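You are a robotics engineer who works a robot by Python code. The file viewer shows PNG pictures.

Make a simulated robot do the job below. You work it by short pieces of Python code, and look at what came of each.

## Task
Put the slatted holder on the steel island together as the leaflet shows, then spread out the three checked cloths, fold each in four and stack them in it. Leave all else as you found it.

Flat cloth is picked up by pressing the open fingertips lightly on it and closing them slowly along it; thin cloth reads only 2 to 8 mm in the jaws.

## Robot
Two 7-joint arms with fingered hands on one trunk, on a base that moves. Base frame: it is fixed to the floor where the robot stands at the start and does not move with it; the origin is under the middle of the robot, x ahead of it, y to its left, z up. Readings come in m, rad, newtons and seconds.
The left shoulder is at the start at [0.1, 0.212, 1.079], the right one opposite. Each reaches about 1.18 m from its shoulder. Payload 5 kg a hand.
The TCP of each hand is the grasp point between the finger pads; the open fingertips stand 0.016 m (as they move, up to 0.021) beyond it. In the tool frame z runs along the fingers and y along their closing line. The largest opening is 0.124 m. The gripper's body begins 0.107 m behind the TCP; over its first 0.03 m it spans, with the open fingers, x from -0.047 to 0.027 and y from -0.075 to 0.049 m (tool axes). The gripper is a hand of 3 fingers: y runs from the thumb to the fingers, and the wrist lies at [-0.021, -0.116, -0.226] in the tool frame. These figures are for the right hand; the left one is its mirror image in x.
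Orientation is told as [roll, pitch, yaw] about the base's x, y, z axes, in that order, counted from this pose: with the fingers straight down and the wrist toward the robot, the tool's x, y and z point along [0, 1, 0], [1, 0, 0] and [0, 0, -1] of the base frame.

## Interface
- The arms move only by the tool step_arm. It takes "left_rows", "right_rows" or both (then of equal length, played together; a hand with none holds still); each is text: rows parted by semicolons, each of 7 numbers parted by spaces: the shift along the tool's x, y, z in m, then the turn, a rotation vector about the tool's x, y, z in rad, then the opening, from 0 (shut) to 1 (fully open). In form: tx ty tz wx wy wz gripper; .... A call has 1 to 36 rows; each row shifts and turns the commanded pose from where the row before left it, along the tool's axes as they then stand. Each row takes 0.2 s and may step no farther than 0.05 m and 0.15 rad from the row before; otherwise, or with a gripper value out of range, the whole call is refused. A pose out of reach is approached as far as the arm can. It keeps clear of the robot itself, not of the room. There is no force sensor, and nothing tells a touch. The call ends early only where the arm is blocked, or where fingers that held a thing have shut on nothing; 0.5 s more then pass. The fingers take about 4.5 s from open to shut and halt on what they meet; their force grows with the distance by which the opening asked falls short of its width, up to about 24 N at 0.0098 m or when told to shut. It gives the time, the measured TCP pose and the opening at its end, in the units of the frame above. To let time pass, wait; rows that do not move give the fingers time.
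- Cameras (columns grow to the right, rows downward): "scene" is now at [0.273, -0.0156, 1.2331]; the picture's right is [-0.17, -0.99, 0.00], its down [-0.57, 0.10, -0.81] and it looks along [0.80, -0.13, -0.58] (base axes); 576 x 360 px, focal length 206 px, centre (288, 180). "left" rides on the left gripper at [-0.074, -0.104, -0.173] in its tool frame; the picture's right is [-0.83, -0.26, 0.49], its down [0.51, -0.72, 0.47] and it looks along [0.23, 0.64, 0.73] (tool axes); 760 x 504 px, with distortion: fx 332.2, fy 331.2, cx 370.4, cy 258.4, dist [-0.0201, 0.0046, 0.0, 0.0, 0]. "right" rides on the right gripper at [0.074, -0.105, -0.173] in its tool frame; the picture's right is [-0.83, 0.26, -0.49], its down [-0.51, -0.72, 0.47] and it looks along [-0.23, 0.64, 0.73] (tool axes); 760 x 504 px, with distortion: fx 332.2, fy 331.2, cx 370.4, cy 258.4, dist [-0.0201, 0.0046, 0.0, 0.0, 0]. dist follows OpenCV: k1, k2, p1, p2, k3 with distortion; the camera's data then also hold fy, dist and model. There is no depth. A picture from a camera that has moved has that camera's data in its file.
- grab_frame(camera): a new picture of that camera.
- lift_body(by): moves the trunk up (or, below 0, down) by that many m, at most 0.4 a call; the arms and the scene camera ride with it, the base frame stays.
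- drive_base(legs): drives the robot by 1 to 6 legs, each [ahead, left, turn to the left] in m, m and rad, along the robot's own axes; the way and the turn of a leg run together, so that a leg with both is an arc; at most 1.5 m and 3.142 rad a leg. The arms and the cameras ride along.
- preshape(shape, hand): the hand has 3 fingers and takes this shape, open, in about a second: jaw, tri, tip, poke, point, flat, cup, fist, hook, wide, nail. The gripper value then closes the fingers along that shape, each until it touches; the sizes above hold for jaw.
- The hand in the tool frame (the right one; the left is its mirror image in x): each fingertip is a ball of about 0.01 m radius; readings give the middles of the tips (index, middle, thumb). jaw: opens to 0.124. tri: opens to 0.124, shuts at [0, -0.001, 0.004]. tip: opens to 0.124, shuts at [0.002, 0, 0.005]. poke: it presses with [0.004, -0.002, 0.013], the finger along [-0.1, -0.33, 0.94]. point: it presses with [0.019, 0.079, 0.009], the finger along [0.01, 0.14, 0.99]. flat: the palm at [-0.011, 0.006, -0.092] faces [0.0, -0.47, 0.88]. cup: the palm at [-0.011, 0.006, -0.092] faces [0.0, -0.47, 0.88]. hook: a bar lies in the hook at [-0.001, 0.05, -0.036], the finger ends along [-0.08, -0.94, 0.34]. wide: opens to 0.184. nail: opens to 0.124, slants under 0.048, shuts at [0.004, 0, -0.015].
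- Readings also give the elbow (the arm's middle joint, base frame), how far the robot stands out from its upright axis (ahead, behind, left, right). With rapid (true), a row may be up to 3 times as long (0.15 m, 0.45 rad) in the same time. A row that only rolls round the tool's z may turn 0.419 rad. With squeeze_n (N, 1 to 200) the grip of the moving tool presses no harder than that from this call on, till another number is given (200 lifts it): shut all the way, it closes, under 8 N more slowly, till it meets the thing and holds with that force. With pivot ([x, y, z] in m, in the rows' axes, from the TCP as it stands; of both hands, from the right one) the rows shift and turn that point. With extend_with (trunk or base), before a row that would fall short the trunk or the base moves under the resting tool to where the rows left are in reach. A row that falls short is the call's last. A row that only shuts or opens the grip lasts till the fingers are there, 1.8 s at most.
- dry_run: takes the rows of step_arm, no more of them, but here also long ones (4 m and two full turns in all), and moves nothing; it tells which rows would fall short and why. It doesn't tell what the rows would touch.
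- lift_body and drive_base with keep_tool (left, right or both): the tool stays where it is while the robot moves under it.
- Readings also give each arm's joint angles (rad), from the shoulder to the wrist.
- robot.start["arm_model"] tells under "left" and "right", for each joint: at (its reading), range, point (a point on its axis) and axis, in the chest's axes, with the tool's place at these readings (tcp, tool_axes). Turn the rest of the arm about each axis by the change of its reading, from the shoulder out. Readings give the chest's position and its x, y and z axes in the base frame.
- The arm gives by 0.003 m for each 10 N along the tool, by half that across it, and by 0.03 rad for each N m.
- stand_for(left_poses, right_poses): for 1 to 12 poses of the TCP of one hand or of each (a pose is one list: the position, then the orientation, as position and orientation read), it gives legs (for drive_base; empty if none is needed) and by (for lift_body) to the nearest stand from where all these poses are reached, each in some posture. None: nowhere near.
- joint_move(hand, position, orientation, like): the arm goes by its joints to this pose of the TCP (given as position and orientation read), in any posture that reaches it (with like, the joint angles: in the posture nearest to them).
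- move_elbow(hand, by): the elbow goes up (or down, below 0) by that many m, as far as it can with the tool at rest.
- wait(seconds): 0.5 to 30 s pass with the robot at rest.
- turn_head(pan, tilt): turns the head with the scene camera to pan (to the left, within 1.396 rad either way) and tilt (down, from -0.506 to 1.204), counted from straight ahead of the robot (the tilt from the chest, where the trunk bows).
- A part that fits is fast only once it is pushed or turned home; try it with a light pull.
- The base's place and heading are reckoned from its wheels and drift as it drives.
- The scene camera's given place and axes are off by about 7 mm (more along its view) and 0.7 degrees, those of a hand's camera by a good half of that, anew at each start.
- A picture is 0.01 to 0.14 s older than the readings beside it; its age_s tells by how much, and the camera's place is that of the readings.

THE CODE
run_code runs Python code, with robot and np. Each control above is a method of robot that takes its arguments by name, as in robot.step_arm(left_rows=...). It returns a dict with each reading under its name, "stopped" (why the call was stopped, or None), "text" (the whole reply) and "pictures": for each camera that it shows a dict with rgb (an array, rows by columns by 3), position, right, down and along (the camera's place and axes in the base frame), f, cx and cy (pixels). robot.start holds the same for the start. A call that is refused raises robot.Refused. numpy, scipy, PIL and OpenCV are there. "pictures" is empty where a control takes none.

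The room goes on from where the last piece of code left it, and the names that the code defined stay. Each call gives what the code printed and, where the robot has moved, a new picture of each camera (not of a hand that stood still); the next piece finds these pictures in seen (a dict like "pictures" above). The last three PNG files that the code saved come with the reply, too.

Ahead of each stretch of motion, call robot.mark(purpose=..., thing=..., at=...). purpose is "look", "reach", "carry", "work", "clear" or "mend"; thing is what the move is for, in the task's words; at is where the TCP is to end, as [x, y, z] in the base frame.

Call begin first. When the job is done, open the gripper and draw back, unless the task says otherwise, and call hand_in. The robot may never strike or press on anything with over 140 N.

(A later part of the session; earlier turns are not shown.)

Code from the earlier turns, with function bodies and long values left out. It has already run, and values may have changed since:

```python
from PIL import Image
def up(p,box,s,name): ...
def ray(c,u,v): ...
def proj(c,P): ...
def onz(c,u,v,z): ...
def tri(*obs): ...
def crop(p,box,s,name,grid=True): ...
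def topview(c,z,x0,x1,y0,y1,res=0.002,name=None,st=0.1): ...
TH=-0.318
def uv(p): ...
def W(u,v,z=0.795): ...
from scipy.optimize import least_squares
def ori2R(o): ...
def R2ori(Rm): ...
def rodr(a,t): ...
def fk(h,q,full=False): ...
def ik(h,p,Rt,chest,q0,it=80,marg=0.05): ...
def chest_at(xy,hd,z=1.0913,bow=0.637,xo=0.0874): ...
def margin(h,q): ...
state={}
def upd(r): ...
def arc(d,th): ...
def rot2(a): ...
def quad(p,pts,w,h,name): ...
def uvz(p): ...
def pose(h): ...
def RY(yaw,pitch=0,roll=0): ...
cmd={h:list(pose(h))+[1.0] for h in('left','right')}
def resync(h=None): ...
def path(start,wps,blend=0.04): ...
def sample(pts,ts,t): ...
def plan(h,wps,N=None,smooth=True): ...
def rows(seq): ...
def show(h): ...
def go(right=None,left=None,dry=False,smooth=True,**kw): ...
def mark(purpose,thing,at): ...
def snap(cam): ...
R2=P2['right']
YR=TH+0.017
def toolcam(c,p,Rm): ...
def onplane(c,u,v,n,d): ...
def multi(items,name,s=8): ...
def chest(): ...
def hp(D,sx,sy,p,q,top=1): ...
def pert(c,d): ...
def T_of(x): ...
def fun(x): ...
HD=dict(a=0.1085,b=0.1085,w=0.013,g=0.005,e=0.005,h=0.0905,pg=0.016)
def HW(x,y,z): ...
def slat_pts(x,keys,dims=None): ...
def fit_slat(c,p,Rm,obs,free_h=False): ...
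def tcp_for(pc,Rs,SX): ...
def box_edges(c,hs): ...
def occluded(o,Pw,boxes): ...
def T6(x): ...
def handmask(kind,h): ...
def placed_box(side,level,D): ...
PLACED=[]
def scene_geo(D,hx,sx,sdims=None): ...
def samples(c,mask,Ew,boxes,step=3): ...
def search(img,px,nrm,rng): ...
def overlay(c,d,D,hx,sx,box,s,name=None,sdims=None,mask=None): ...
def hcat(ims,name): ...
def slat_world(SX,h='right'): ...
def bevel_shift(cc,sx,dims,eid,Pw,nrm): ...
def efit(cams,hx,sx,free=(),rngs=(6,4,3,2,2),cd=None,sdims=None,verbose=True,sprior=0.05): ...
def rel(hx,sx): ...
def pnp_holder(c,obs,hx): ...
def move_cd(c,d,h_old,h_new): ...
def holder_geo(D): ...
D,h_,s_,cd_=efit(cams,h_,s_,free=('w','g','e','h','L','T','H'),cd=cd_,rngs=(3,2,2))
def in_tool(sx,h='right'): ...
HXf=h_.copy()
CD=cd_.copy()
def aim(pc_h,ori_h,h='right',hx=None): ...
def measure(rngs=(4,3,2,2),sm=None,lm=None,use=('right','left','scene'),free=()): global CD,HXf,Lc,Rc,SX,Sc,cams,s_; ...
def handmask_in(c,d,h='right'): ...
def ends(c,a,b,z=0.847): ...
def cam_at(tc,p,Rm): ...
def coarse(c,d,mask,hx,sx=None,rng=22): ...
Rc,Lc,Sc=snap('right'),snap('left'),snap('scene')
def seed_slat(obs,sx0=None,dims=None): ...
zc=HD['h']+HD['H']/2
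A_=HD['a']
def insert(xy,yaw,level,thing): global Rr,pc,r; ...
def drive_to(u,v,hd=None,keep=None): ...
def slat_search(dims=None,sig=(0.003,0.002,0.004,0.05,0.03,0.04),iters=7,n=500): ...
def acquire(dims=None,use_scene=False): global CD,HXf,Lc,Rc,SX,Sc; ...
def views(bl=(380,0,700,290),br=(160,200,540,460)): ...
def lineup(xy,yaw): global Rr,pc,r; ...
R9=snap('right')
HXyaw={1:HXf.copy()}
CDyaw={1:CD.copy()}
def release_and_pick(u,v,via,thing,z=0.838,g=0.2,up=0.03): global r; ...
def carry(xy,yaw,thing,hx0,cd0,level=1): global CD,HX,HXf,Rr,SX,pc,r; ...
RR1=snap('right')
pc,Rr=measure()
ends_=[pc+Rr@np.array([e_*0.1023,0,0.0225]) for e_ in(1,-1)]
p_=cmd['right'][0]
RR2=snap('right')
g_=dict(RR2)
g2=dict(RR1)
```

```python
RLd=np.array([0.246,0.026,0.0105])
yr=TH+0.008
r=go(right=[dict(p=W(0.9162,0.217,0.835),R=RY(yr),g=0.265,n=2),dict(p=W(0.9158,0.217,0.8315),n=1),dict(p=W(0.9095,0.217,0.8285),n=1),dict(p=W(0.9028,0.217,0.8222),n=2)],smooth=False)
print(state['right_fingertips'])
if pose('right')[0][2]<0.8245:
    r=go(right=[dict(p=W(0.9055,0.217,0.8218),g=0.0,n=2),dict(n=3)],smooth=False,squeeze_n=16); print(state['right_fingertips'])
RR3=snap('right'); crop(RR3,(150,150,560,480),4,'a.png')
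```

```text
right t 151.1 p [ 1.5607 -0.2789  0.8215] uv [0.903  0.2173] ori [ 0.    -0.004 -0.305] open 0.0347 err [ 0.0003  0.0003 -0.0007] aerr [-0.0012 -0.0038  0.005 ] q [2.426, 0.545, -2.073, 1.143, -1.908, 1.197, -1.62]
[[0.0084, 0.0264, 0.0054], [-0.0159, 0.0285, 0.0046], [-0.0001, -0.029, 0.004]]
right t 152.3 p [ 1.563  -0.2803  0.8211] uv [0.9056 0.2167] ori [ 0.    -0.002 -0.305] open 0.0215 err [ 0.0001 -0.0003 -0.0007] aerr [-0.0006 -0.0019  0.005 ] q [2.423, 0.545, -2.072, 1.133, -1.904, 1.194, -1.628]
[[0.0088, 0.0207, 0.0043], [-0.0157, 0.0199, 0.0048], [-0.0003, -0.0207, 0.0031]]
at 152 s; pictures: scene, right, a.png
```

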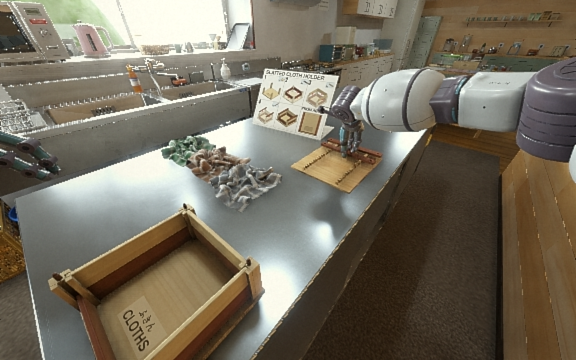

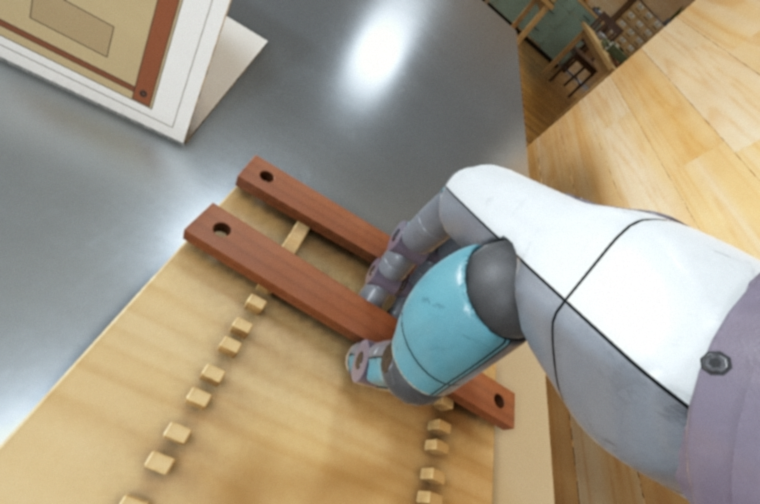

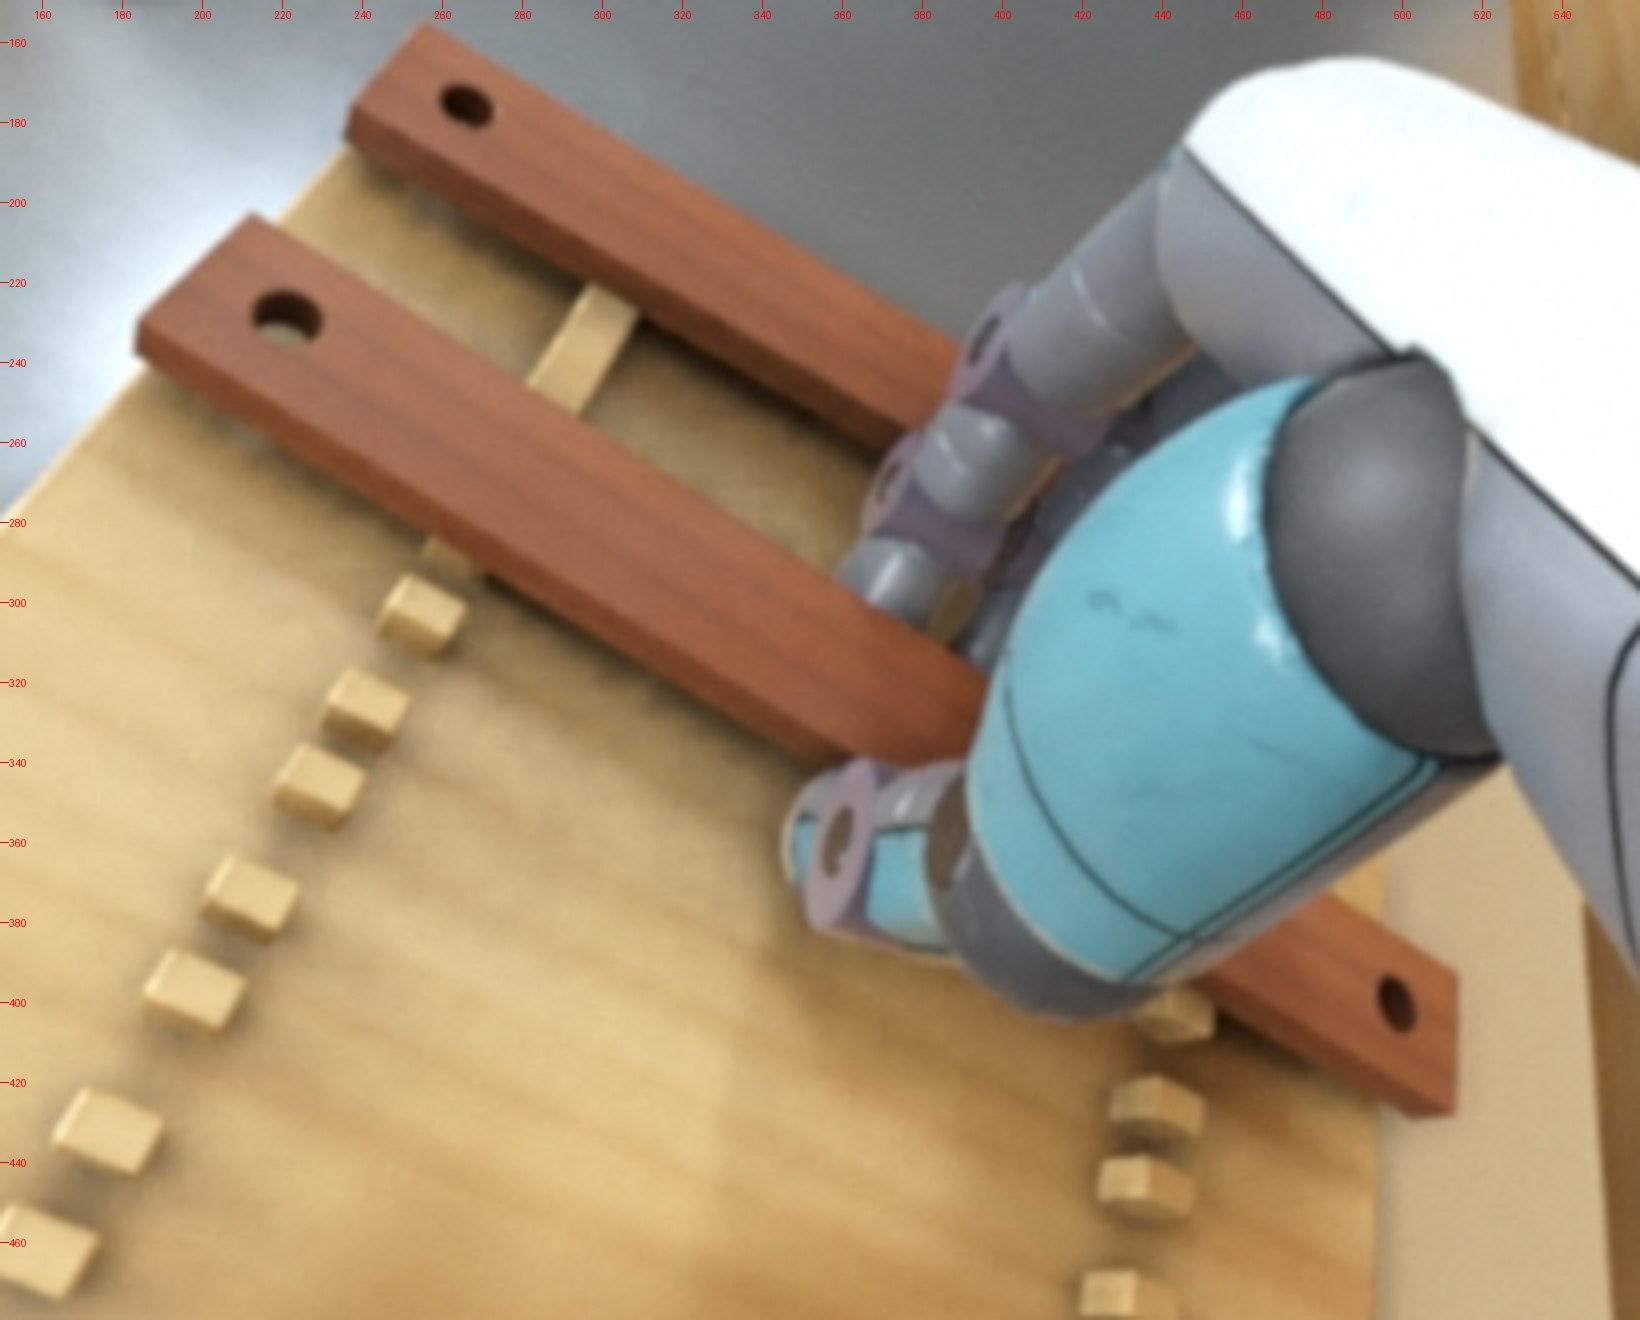

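```python
def placed_box(side,level,D):
    if level==2: return np.array([0,D['b']*(1 if side=='L' else -1),D['h']+0.00525]),np.array([0.246,0.026,0.0105])/2
    zc_=0.0455*(level+0.5)
    if side in 'FB': return np.array([D['a']*(1 if side=='B' else -1),0,zc_]),np.array([0.0074,0.2046,0.045])/2
    return np.array([0,D['b']*(1 if side=='L' else -1),zc_]),np.array([0.2046,0.0074,0.045])/2
HD.update(L=0.246,T=0.026,H=0.0105); BEV=0.0006
p,Rm=pose('right'); tc=toolcam(RR3,p,Rm)
def fit_rail(tc,h1,h2,corners):
    def f(x):
        Rs,ts=T6(x); L_,T_,H_=x[6:9]
        Pl=[[A_,0,-H_/2],[-A_,0,-H_/2]]+[np.array(k)*[L_/2,T_/2,H_/2] for k,_ in corners]
        return np.r_[(proj(tc,np.array(Pl)@Rs.T+ts)-np.array([h1,h2]+[q for _,q in corners])).ravel(),x[3]/0.05,(x[6:9]-[0.246,0.026,0.0105])/0.002]
    s=least_squares(f,np.r_[0,0,0.004,0,0,0,0.246,0.026,0.0105],x_scale=0.01); print(s.x,np.abs(s.fun).max()); return s.x
x=fit_rail(tc,(221,229),(498.7,400.5),[((1,-1,-1),(184,229.5)),((1,1,-1),(212.3,202)),((1,-1,1),(183,237)),((-1,1,-1),(514.3,392.5)),((-1,-1,-1),(513.3,427.7)),((-1,-1,1),(504,429.5))])
SX=x[:6]; HXf=HXyaw[1].copy(); CD=CDyaw[1].copy(); HX=np.r_[HXf[:3],HXf[5]]
def carry_rail(side):
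    global r,pc,Rr
    yaw=side*np.pi/2
    pt,Rt=tcp_for(HW(0,side*A_,0.125),RY(HX[3]+yaw),SX); u,v=uv(cmd['right'][0])
    wr=[dict(p=W(u,v,0.84),v=0.01),dict(p=W(u-0.02,v,0.89),v=0.025),dict(p=W(u-0.17,v+0.15*(uv(pt)[1]-v),0.95),R=RY(YR+0.2*yaw)),dict(p=pt+[0,0,0.02],R=Rt),dict(p=pt,v=0.01)]
    d=go(right=wr,dry=True)
    if 'every row' not in d['text']: return False
    mark("carry","rail",HW(0,side*A_,0.103))
    r=go(right=wr); print(state['right_fingertips'])
    acquire(); pc,Rr=measure(rngs=(5,4,3,2,2),free=('L','T','H')); return True
carry_rail(1); views((380,0,640,290))
```

```text
[ 0.0016  0.0024  0.0053  0.0033 -0.0141  0.0614  0.2459  0.0257  0.0085] 0.9843650647036427
25 every row is in reach
right fingertips at the last pose, as now bent (base frame): [[0.888, 0.05, 0.929], [0.912, 0.043, 0.929], [0.887, 0.007, 0.931]]
STOPPED stopped in row 10 (right hand): the held thing left the tool; the commanded pose is now the measured one
t: 154.8
left_position: [0.8381, 0.2557, 0.9995]
left_orientation: [0.0, -0.199, -0.819]
left_opening: 0.1237
left_shape: jaw
left_fingertips: [[-0.0091, 0.0711, 0.0033], [0.0165, 0.0722, 0.005], [0.0006, -0.0714, 0.0026]]
left_joint angles: [1.257, 1.182, -0.03, 1.655, 2.028, -1.737, -0.878]
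left_elbow: [0.418, 0.218, 0.951]
right_position: [1.3653, -0.1961, 0.9491]
right_orientation: [0.002, -0.005, 0.117]
right_opening: 0.0
right_shape: jaw
right_fingertips: [[0.0092, 0.0083, 0.0056], [-0.0159, 0.0056, 0.0048], [0.0009, -0.0072, 0.0041]]
right_joint angles: [2.644, 0.634, -1.981, 1.674, -1.892, 1.281, -1.672]
right_elbow: [1.157, -0.659, 1.2371]
right joints allow a turn about the tool's z of: [2.443, -0.873]
trunk travel left (down, up): [-0.267, 0.296]
robot x, y, heading: [0.522, -0.4668, 0.495]
stands out: [0.93, 0.3, 0.77, 0.56]
chest position: [0.5932, -0.4302, 1.0906]
chest axes: [[0.7083, 0.3789, -0.5955], [-0.4715, 0.8819, 0.0004], [0.5253, 0.2805, 0.8033]]
head pan, tilt: [-0.098, 0.621]
stopped in row 10 (right hand): the held thing left the tool; the commanded pose is now the measured one
right t 154.8 p [ 1.3653 -0.1961  0.9491] uv [0.6915 0.2349] ori [ 0.002 -0.005  0.117] open 0.0 err [ 0.4726 -0.2255  0.0143] aerr [-0.0087 -0.0095 -1.2068] q [2.644, 0.634, -1.981, 1.674, -1.892, 1.281, -1.672]
[[0.0092, 0.0083, 0.0056], [-0.0159, 0.0056, 0.0048], [0.0009, -0.0072, 0.0041]]
Traceback (most recent call last):
  File "code78", line 26, in carry_rail
    acquire(); pc,Rr=measure(rngs=(5,4,3,2,2),free=('L','T','H')); return True
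    ~~~~~~~^^
  File "code56", line 30, in acquire
    HXf=HXf.copy(); HXf[:3]+=coarse(Rc,CD[0],mR,HXf,sx,rng=16)
                             ~~~~~~^^^^^^^^^^^^^^^^^^^^^^^^^^^
  File "code40", line 4, in coarse
    ids,al=samples(cc,mask,Ew,boxes)
           ~~~~~~~^^^^^^^^^^^^^^^^^^
  File "code31", line 69, in samples
    Pw=Ew[ids,0]*(1-al[:,None])+Ew[ids,1]*al[:,None]; px=proj(c,Pw); Hh,Ww=c['rgb'].shape[:2]
       ~~^^^^^^^
IndexError: arrays used as indices must be of integer (or boolean) type
at 155 s; pictures: scene, right
```

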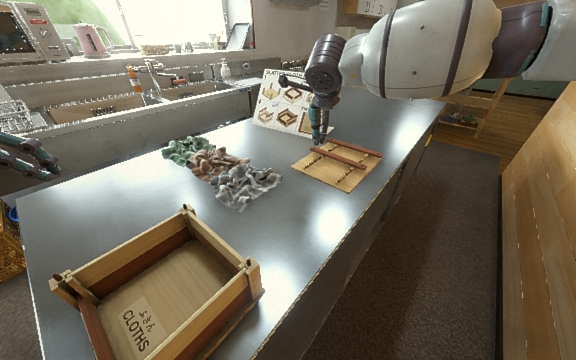

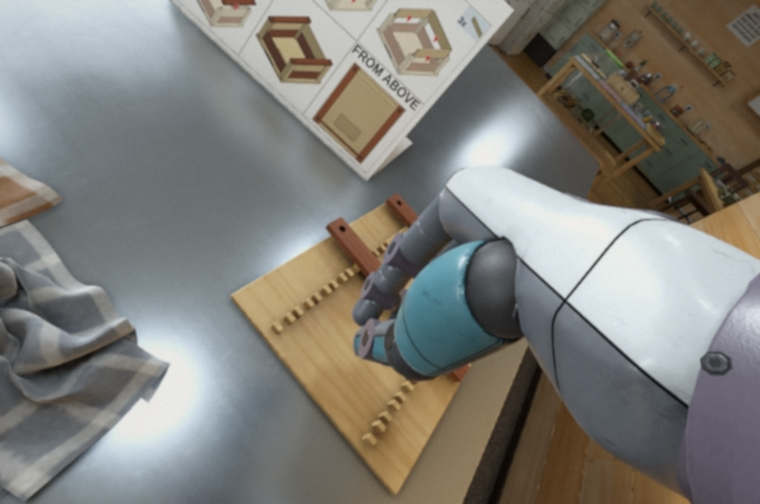

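```python
resync(); cmd['right'][2]=0.0
def go(right=None,left=None,dry=False,smooth=True,**kw):
    W_={h:w for h,w in(('right',right),('left',left)) if w}
    N=max(len(plan(h,w))-1 for h,w in W_.items())
    seqs={h:plan(h,w,N,smooth) for h,w in W_.items()}
    rs={h:rows(s) for h,s in seqs.items()}
    if dry:
        r=robot.dry_run(**{h+'_rows':';'.join(v[:36]) for h,v in rs.items()}); print(N,r['text'].split('\n')[0] if 'every row' in r['text'] else r['text']); return r
    for i in range(0,N,36):
        r=upd(robot.step_arm(**{h+'_rows':';'.join(v[i:i+36]) for h,v in rs.items()},**kw))
        for h in seqs: cmd[h]=list(seqs[h][min(i+36,N)])
        if r.get('stopped'):
            for h in seqs: show(h); resync(h)
            raise RuntimeError(r['stopped'])
    for h in seqs: show(h)
    return r
R9=snap('right'); s9=snap('scene')
hcat([np.array(Image.fromarray(R9['rgb']).crop((300,180,500,410)).resize((1000,1150),Image.BICUBIC)),np.array(Image.fromarray(s9['rgb']).crop((295,125,390,195)).resize((950,700),Image.BICUBIC))],'a.png')
for z in (0.82,): print([uv(onz(R9,*a,z)) for a in [(341.5,228.5),(327,226),(341,216),(461,381),(396,201)]],[uv(onz(s9,*a,z)) for a in [(312,148),(365,166.5)]])
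```

```text
[array([0.8435, 0.3345]), array([0.8278, 0.3464]), array([0.8569, 0.349 ]), array([0.8312, 0.1008]), array([0.9643, 0.3286])] [array([0.8578, 0.3553]), array([0.8625, 0.1136])]
at 155 s; pictures: a.png
```

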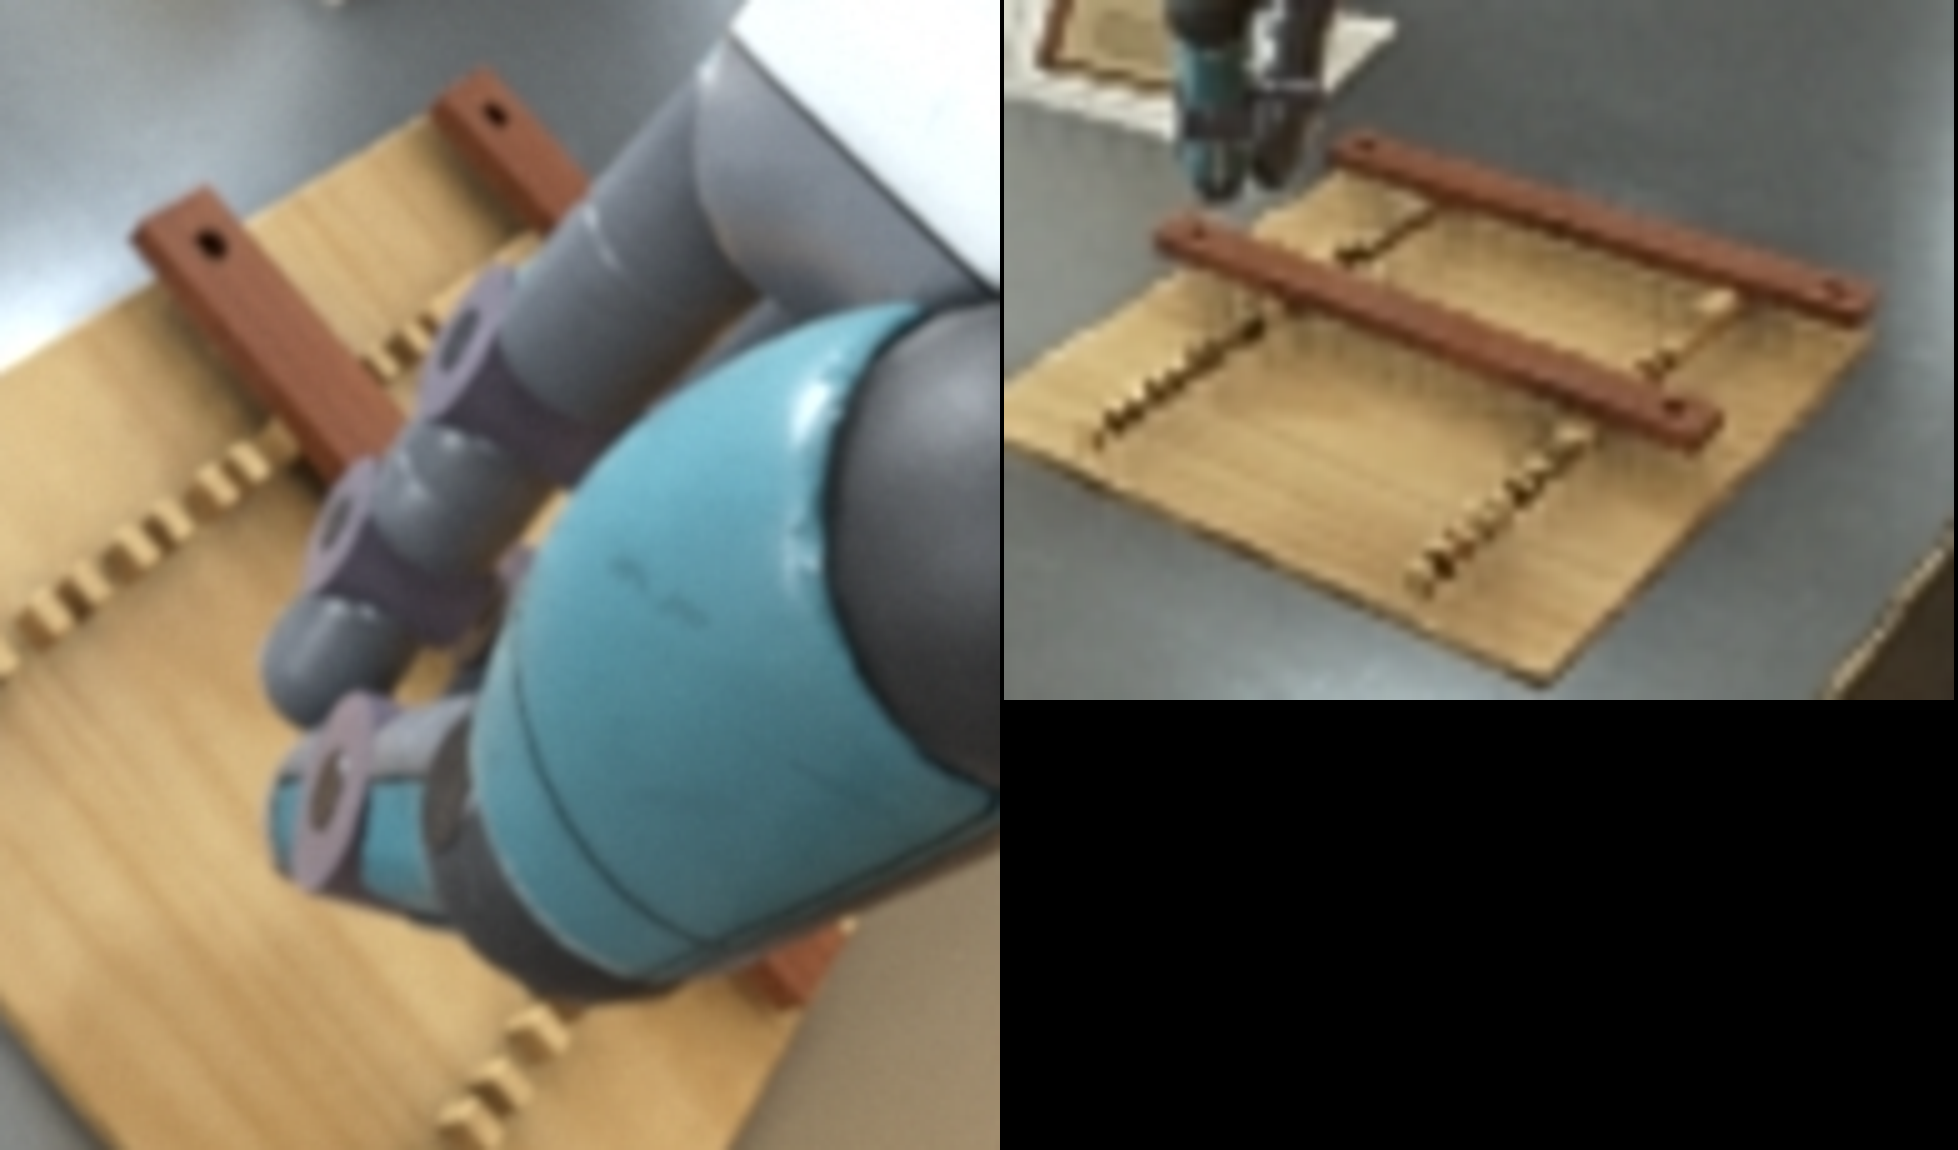

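```python
mark("mend","rail",W(0.842,0.223,0.82))
r=go(right=[dict(p=W(0.82,0.223,0.89),R=RY(TH+0.012,-0.03),g=0.33,n=6),dict(p=W(0.842,0.223,0.845),v=0.02)])
print(state['right_fingertips'])
RR2=snap('right'); crop(RR2,(150,150,560,480),4,'a.png')
```

```text
right t 157.8 p [ 1.5048 -0.2545  0.8455] uv [0.8423 0.223 ] ori [-0.002 -0.028 -0.302] open 0.0398 err [ 0.0003 -0.0001  0.0005] aerr [-0.0013  0.0025  0.0039] q [2.473, 0.562, -2.058, 1.321, -1.96, 1.293, -1.491]
[[0.0091, 0.0305, 0.0056], [-0.0163, 0.0306, 0.0052], [0.0003, -0.0313, 0.0031]]
at 158 s; pictures: scene, right, a.png
```

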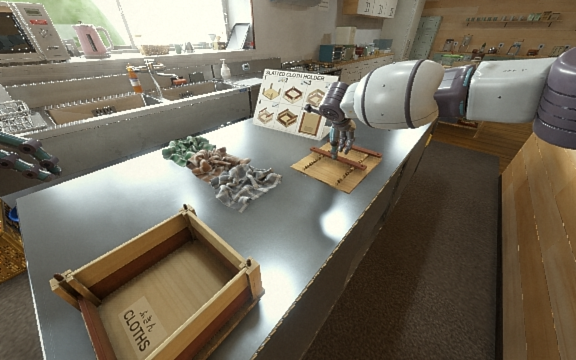

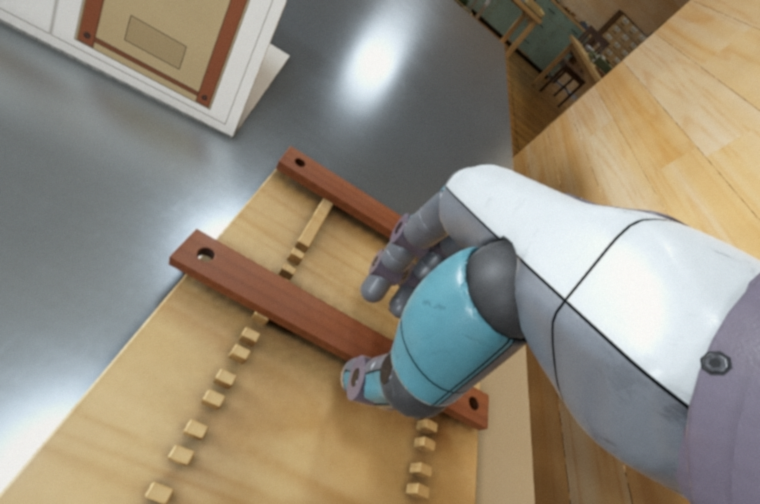

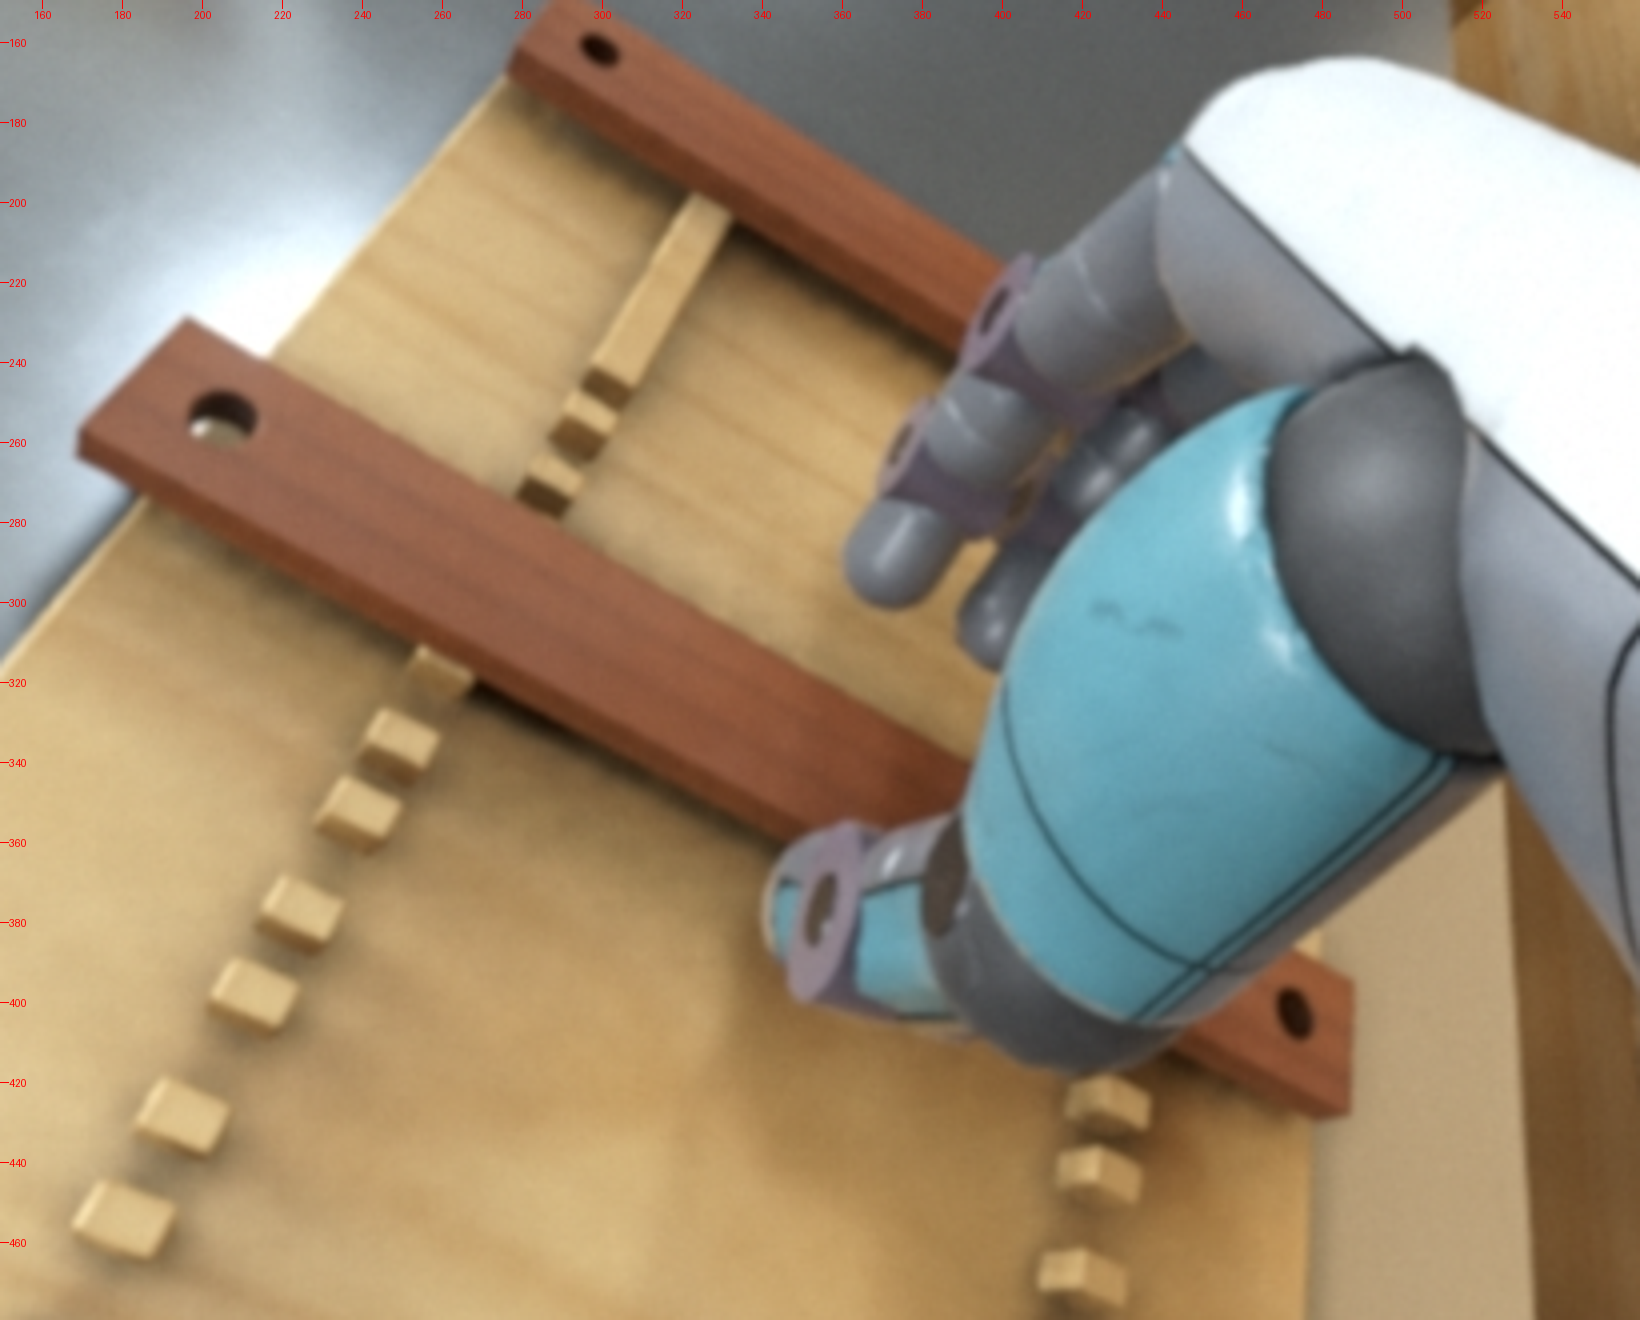

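```python
m=ends(RR2,(205,254),(473,402.7),0.821)
r=go(right=[dict(p=W(m[0],m[1],0.8192),R=RY(TH+0.008,-0.03),g=0.28,n=3)],smooth=False)
r=go(right=[dict(g=0,n=1)],squeeze_n=5); print(state['right_fingertips'])
RR3=snap('right')
r=go(right=[dict(p=W(m[0],m[1],0.84),v=0.007),dict(n=2)],smooth=False); print(state['right_fingertips'])
RR4=snap('right')
hcat([np.array(Image.fromarray(c_['rgb']).crop((170,190,530,450)).resize((900,650),Image.BICUBIC)) for c_ in(RR3,RR4)],'a.png')
```

```text
[0.8427 0.3353] [0.8426 0.1168] mid [0.8426 0.2261] len 0.2186 yaw -0.0002
right t 158.9 p [ 1.5061 -0.252   0.8214] uv [0.8427 0.2258] ori [-0.002 -0.028 -0.311] open 0.0364 err [ 0.     -0.0003  0.0022] aerr [-0.0013  0.0025 -0.0011] q [2.44, 0.552, -2.063, 1.306, -1.976, 1.278, -1.468]
right t 160.1 p [ 1.5057 -0.2516  0.8215] uv [0.8422 0.2261] ori [ 0.    -0.026 -0.31 ] open 0.0236 err [-0.0004  0.0001  0.0023] aerr [ 0.0012  0.0038 -0.    ] q [2.44, 0.552, -2.061, 1.306, -1.976, 1.278, -1.468]
[[0.0092, 0.0198, 0.0043], [-0.0159, 0.0188, 0.0052], [0.0002, -0.0237, 0.0035]]
right t 161.6 p [ 1.5056 -0.2516  0.8403] uv [0.8421 0.226 ] ori [-0.002 -0.028 -0.311] open 0.023 err [-0.0005  0.0001  0.0003] aerr [-0.0013  0.0025 -0.0011] q [2.461, 0.555, -2.053, 1.311, -1.965, 1.299, -1.484]
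[[0.0092, 0.0198, 0.0043], [-0.0152, 0.0189, 0.0044], [0.0002, -0.0237, 0.0035]]
at 162 s; pictures: scene, right, a.png
```

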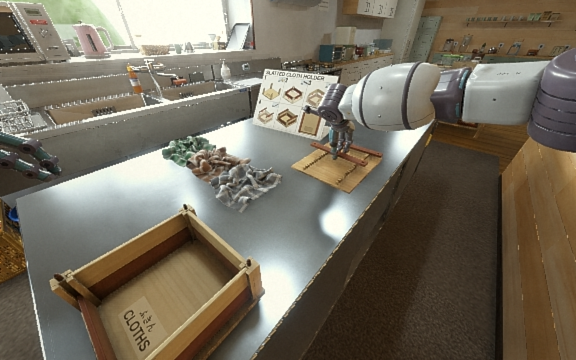

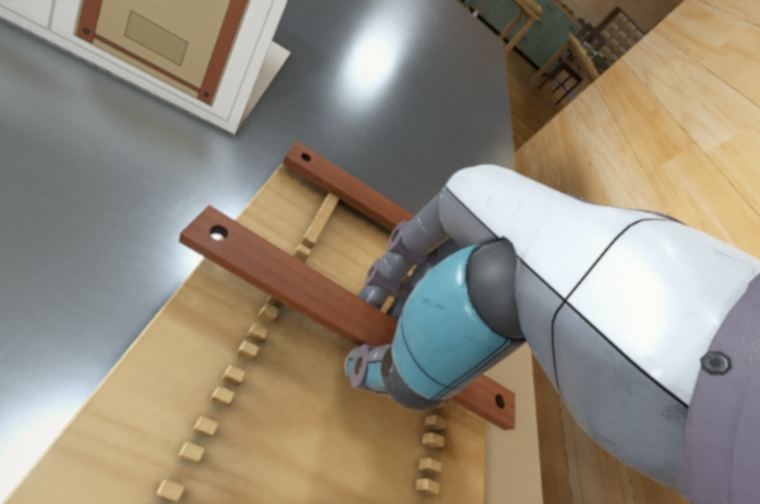

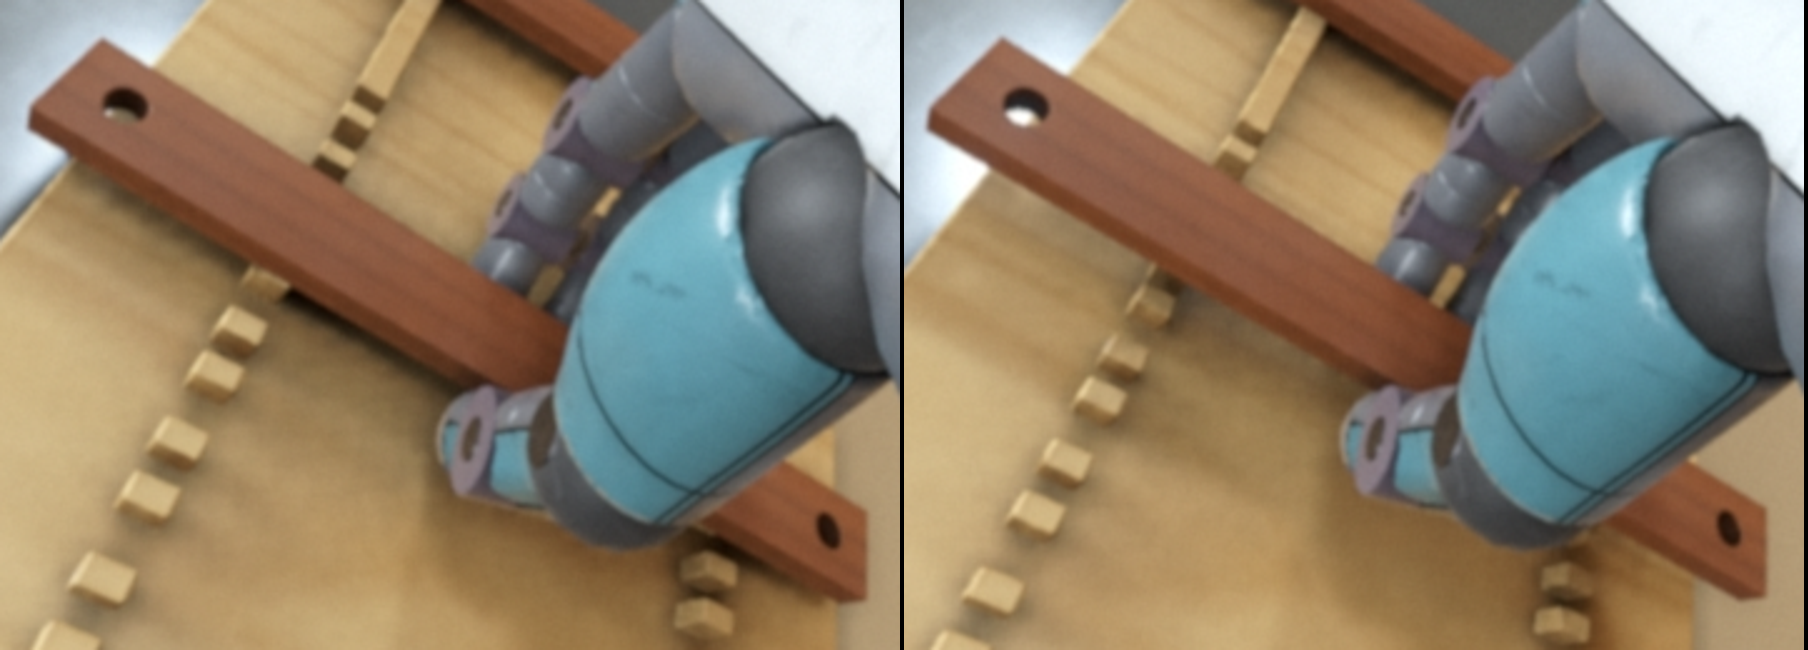

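```python
HD.update(L=0.246,T=0.0257,H=0.009)
p,Rm=pose('right'); tc=toolcam(RR4,p,Rm)
x=fit_rail(tc,(218.5,232.3),(499.7,401),[((1,-1,-1),(180.5,233.5)),((1,1,-1),(209.5,205.5)),((1,-1,1),(180,241)),((-1,1,-1),(514.5,393)),((-1,-1,-1),(514,428)),((-1,-1,1),(504.5,430))])
SX=x[:6]; HXf=HXyaw[1].copy(); CD=CDyaw[1].copy(); HX=np.r_[HXf[:3],HXf[5]]
def carry_rail(side):
    global r,pc,Rr
    yaw=side*np.pi/2
    pt,Rt=tcp_for(HW(0,side*A_,0.125),RY(HX[3]+yaw),SX); u,v=uv(cmd['right'][0])
    wr=[dict(p=W(u-0.005,v,0.86),v=0.012),dict(p=W(u-0.03,v,0.90),v=0.022),dict(p=W(u-0.17,v+0.15*(uv(pt)[1]-v),0.95),R=RY(YR+0.2*yaw),v=0.032),dict(p=pt+[0,0,0.018],R=Rt,v=0.032,w=0.09),dict(p=pt,v=0.01)]
    d=go(right=wr,dry=True)
    if 'every row' not in d['text']: return False
    mark("carry","rail",HW(0,side*A_,0.103))
    r=go(right=wr); print(state['right_fingertips'])
    acquire(); pc,Rr=measure(rngs=(5,4,3,2,2),free=('L','T','H')); return True
carry_rail(1); views((380,0,640,290))
```

```text
[ 0.0012  0.0009  0.0047  0.0068 -0.0144  0.0484  0.2457  0.0256  0.0087] 0.922552475244775
27 every row is in reach
right t 167.4 p [0.8935 0.0318 0.9342] uv [0.1721 0.3039] ori [ 0.01  -0.009  1.304] open 0.0226 err [ 0.0009  0.0008 -0.0001] aerr [ 0.0007 -0.0046 -0.0067] q [2.599, 0.19, -1.745, 2.005, -1.873, 0.99, -1.951]
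[[0.0092, 0.0198, 0.0043], [-0.0151, 0.0174, 0.0046], [0.0014, -0.0231, 0.0034]]
coarse (np.float64(3.7423363843819777), 0, 0) 197
coarse (np.float64(4.482198267190727), 0, -1) 289
coarse (np.float64(4.13059857568075), 0, 0) 143
search [ 0.0017 -0.0007  0.0031  0.0187 -0.0093  0.0649]
n [242, 323, 202] rms 0.246 {'L': 0.2466, 'T': 0.0257, 'H': 0.0098}
holder [0.1709 0.1954 0.804 ] [ 0.001  -0.0003  0.0093]
[[-0.     -0.      0.      0.     -0.      0.    ]
 [ 0.0058  0.0022 -0.0026 -0.0074  0.0128 -0.0072]
 [-0.001   0.002  -0.0017 -0.0105  0.0047 -0.0061]]
SX [ 0.0007 -0.0005  0.0037  0.0113  0.004   0.0563]
slat in holder: centre [0.0015 0.1081 0.1264] ori [0.0143 0.0041 1.5566]
 bottom end [-0.1215  0.1098  0.1236]
 bottom end [0.1244 0.1063 0.1201]
at 167 s; pictures: scene, right, v12.png
```

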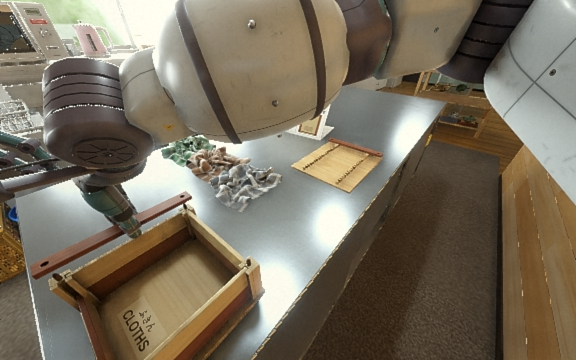

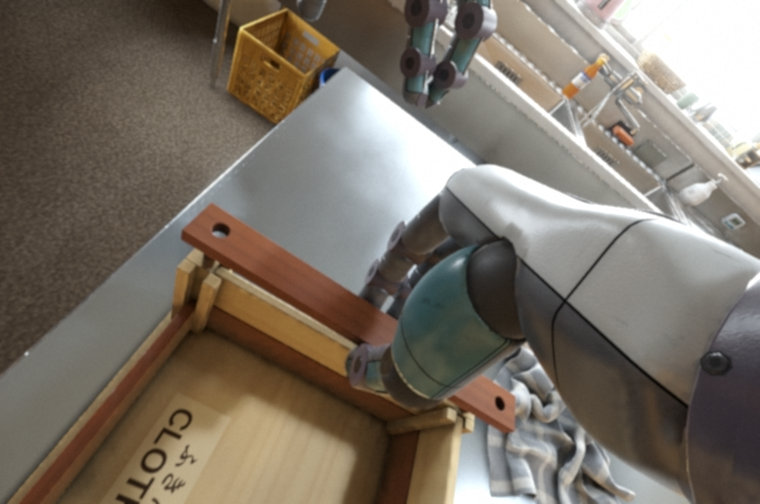

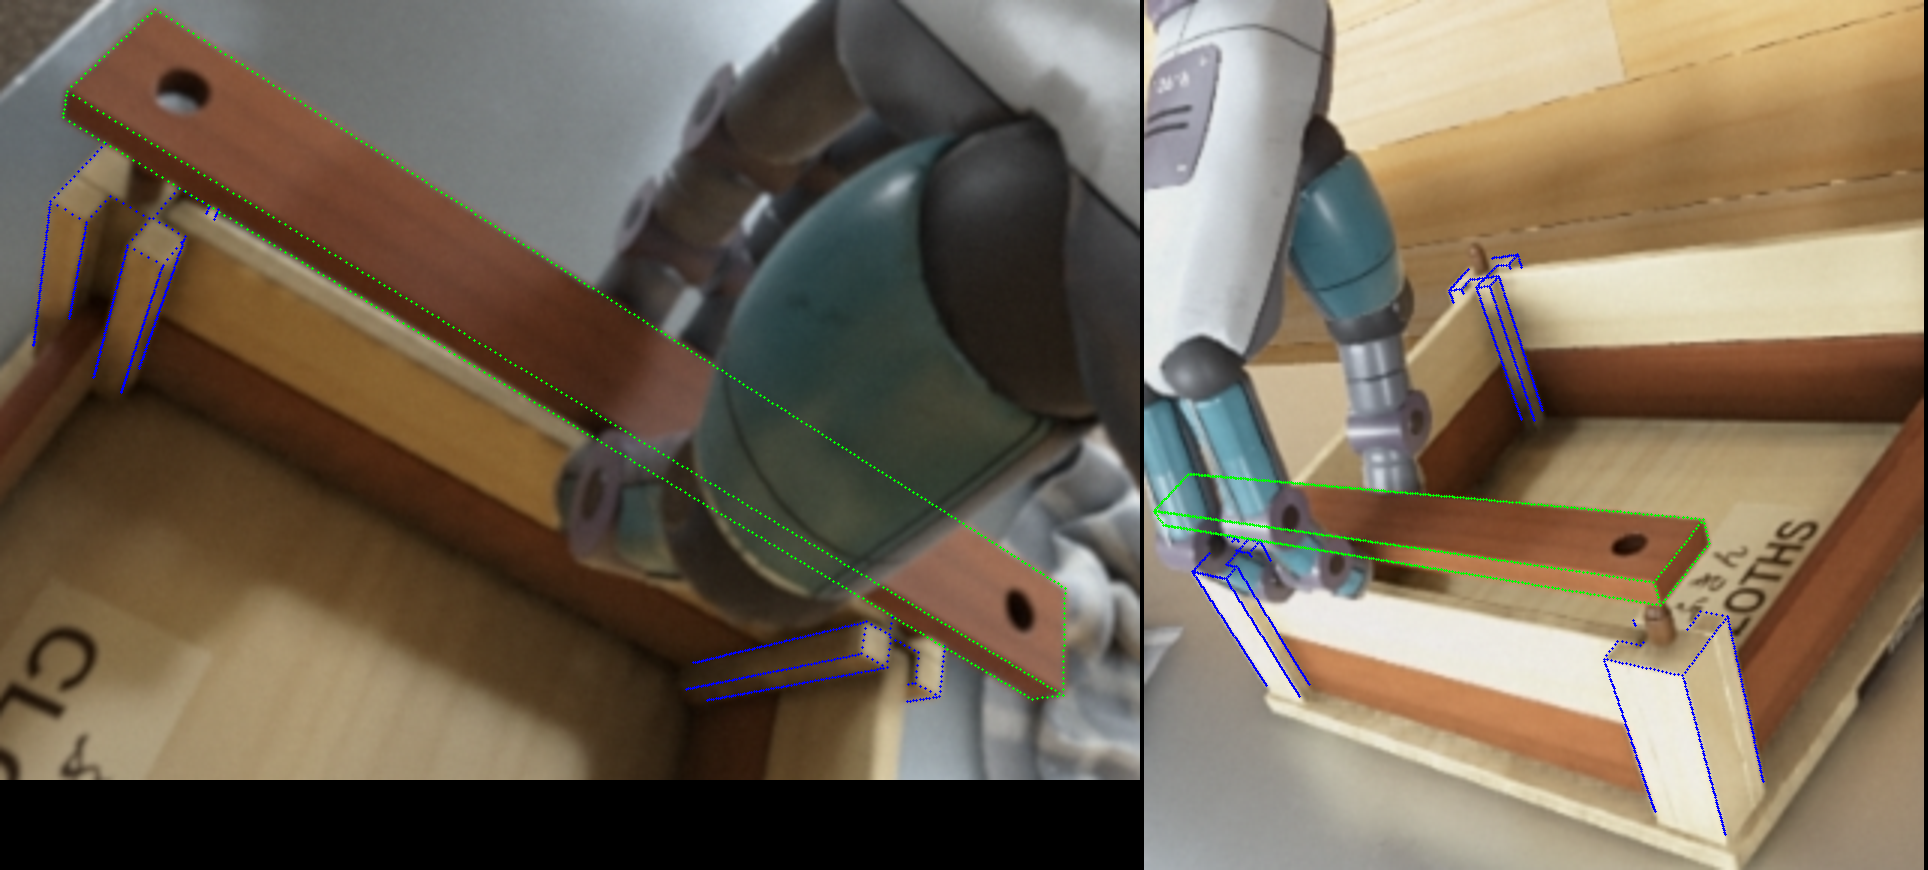

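```python
HD.update(L=0.2466,T=0.0257,H=0.0098)
def holes():
    for e_ in(1,-1): print(' hole bottom',pc+Rr@np.array([e_*A_,0,HD['H']/2]))
r=go(right=[dict(**aim([0,A_,0.1155],[0,0,np.pi/2]),n=2)],smooth=False); print(state['right_fingertips'])
pc,Rr=measure(); holes()
hcat([overlay(Rc,CD[0],HD,HXf,s_,(170,195,270,300),6),overlay(Rc,CD[0],HD,HXf,s_,(440,370,530,450),6),overlay(Lc,CD[1],HD,HXf,s_,(510,160,590,240),8)],'a.png')
```

```text
right t 168.5 p [0.8917 0.0329 0.9231] uv [0.1701 0.3043] ori [ 0.    -0.009  1.325] open 0.0226 err [ 0.0004  0.001  -0.0003] aerr [-0.0013  0.0006  0.    ] q [2.587, 0.182, -1.756, 2.007, -1.895, 0.981, -1.958]
[[0.0092, 0.0198, 0.0043], [-0.0151, 0.0174, 0.0046], [0.0014, -0.0231, 0.0034]]
n [236, 309, 201] rms 0.257 {}
holder [0.1707 0.1952 0.804 ] [-0.0008  0.0002  0.0081]
[[-0.     -0.      0.      0.     -0.      0.    ]
 [ 0.0062  0.003  -0.0036 -0.0102  0.0138 -0.0086]
 [-0.001   0.0021 -0.002  -0.0104  0.005  -0.0061]]
SX [ 0.0011 -0.0003  0.0039  0.0099  0.0019  0.0573]
slat in holder: centre [-0.0008  0.1087  0.1153] ori [0.0021 0.0002 1.5776]
 bottom end [-0.1241  0.1078  0.1107]
 bottom end [0.1225 0.1095 0.1102]
 hole bottom [-0.1093  0.1079  0.1106]
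 hole bottom [0.1077 0.1094 0.1102]
at 168 s; pictures: scene, right, a.png
```

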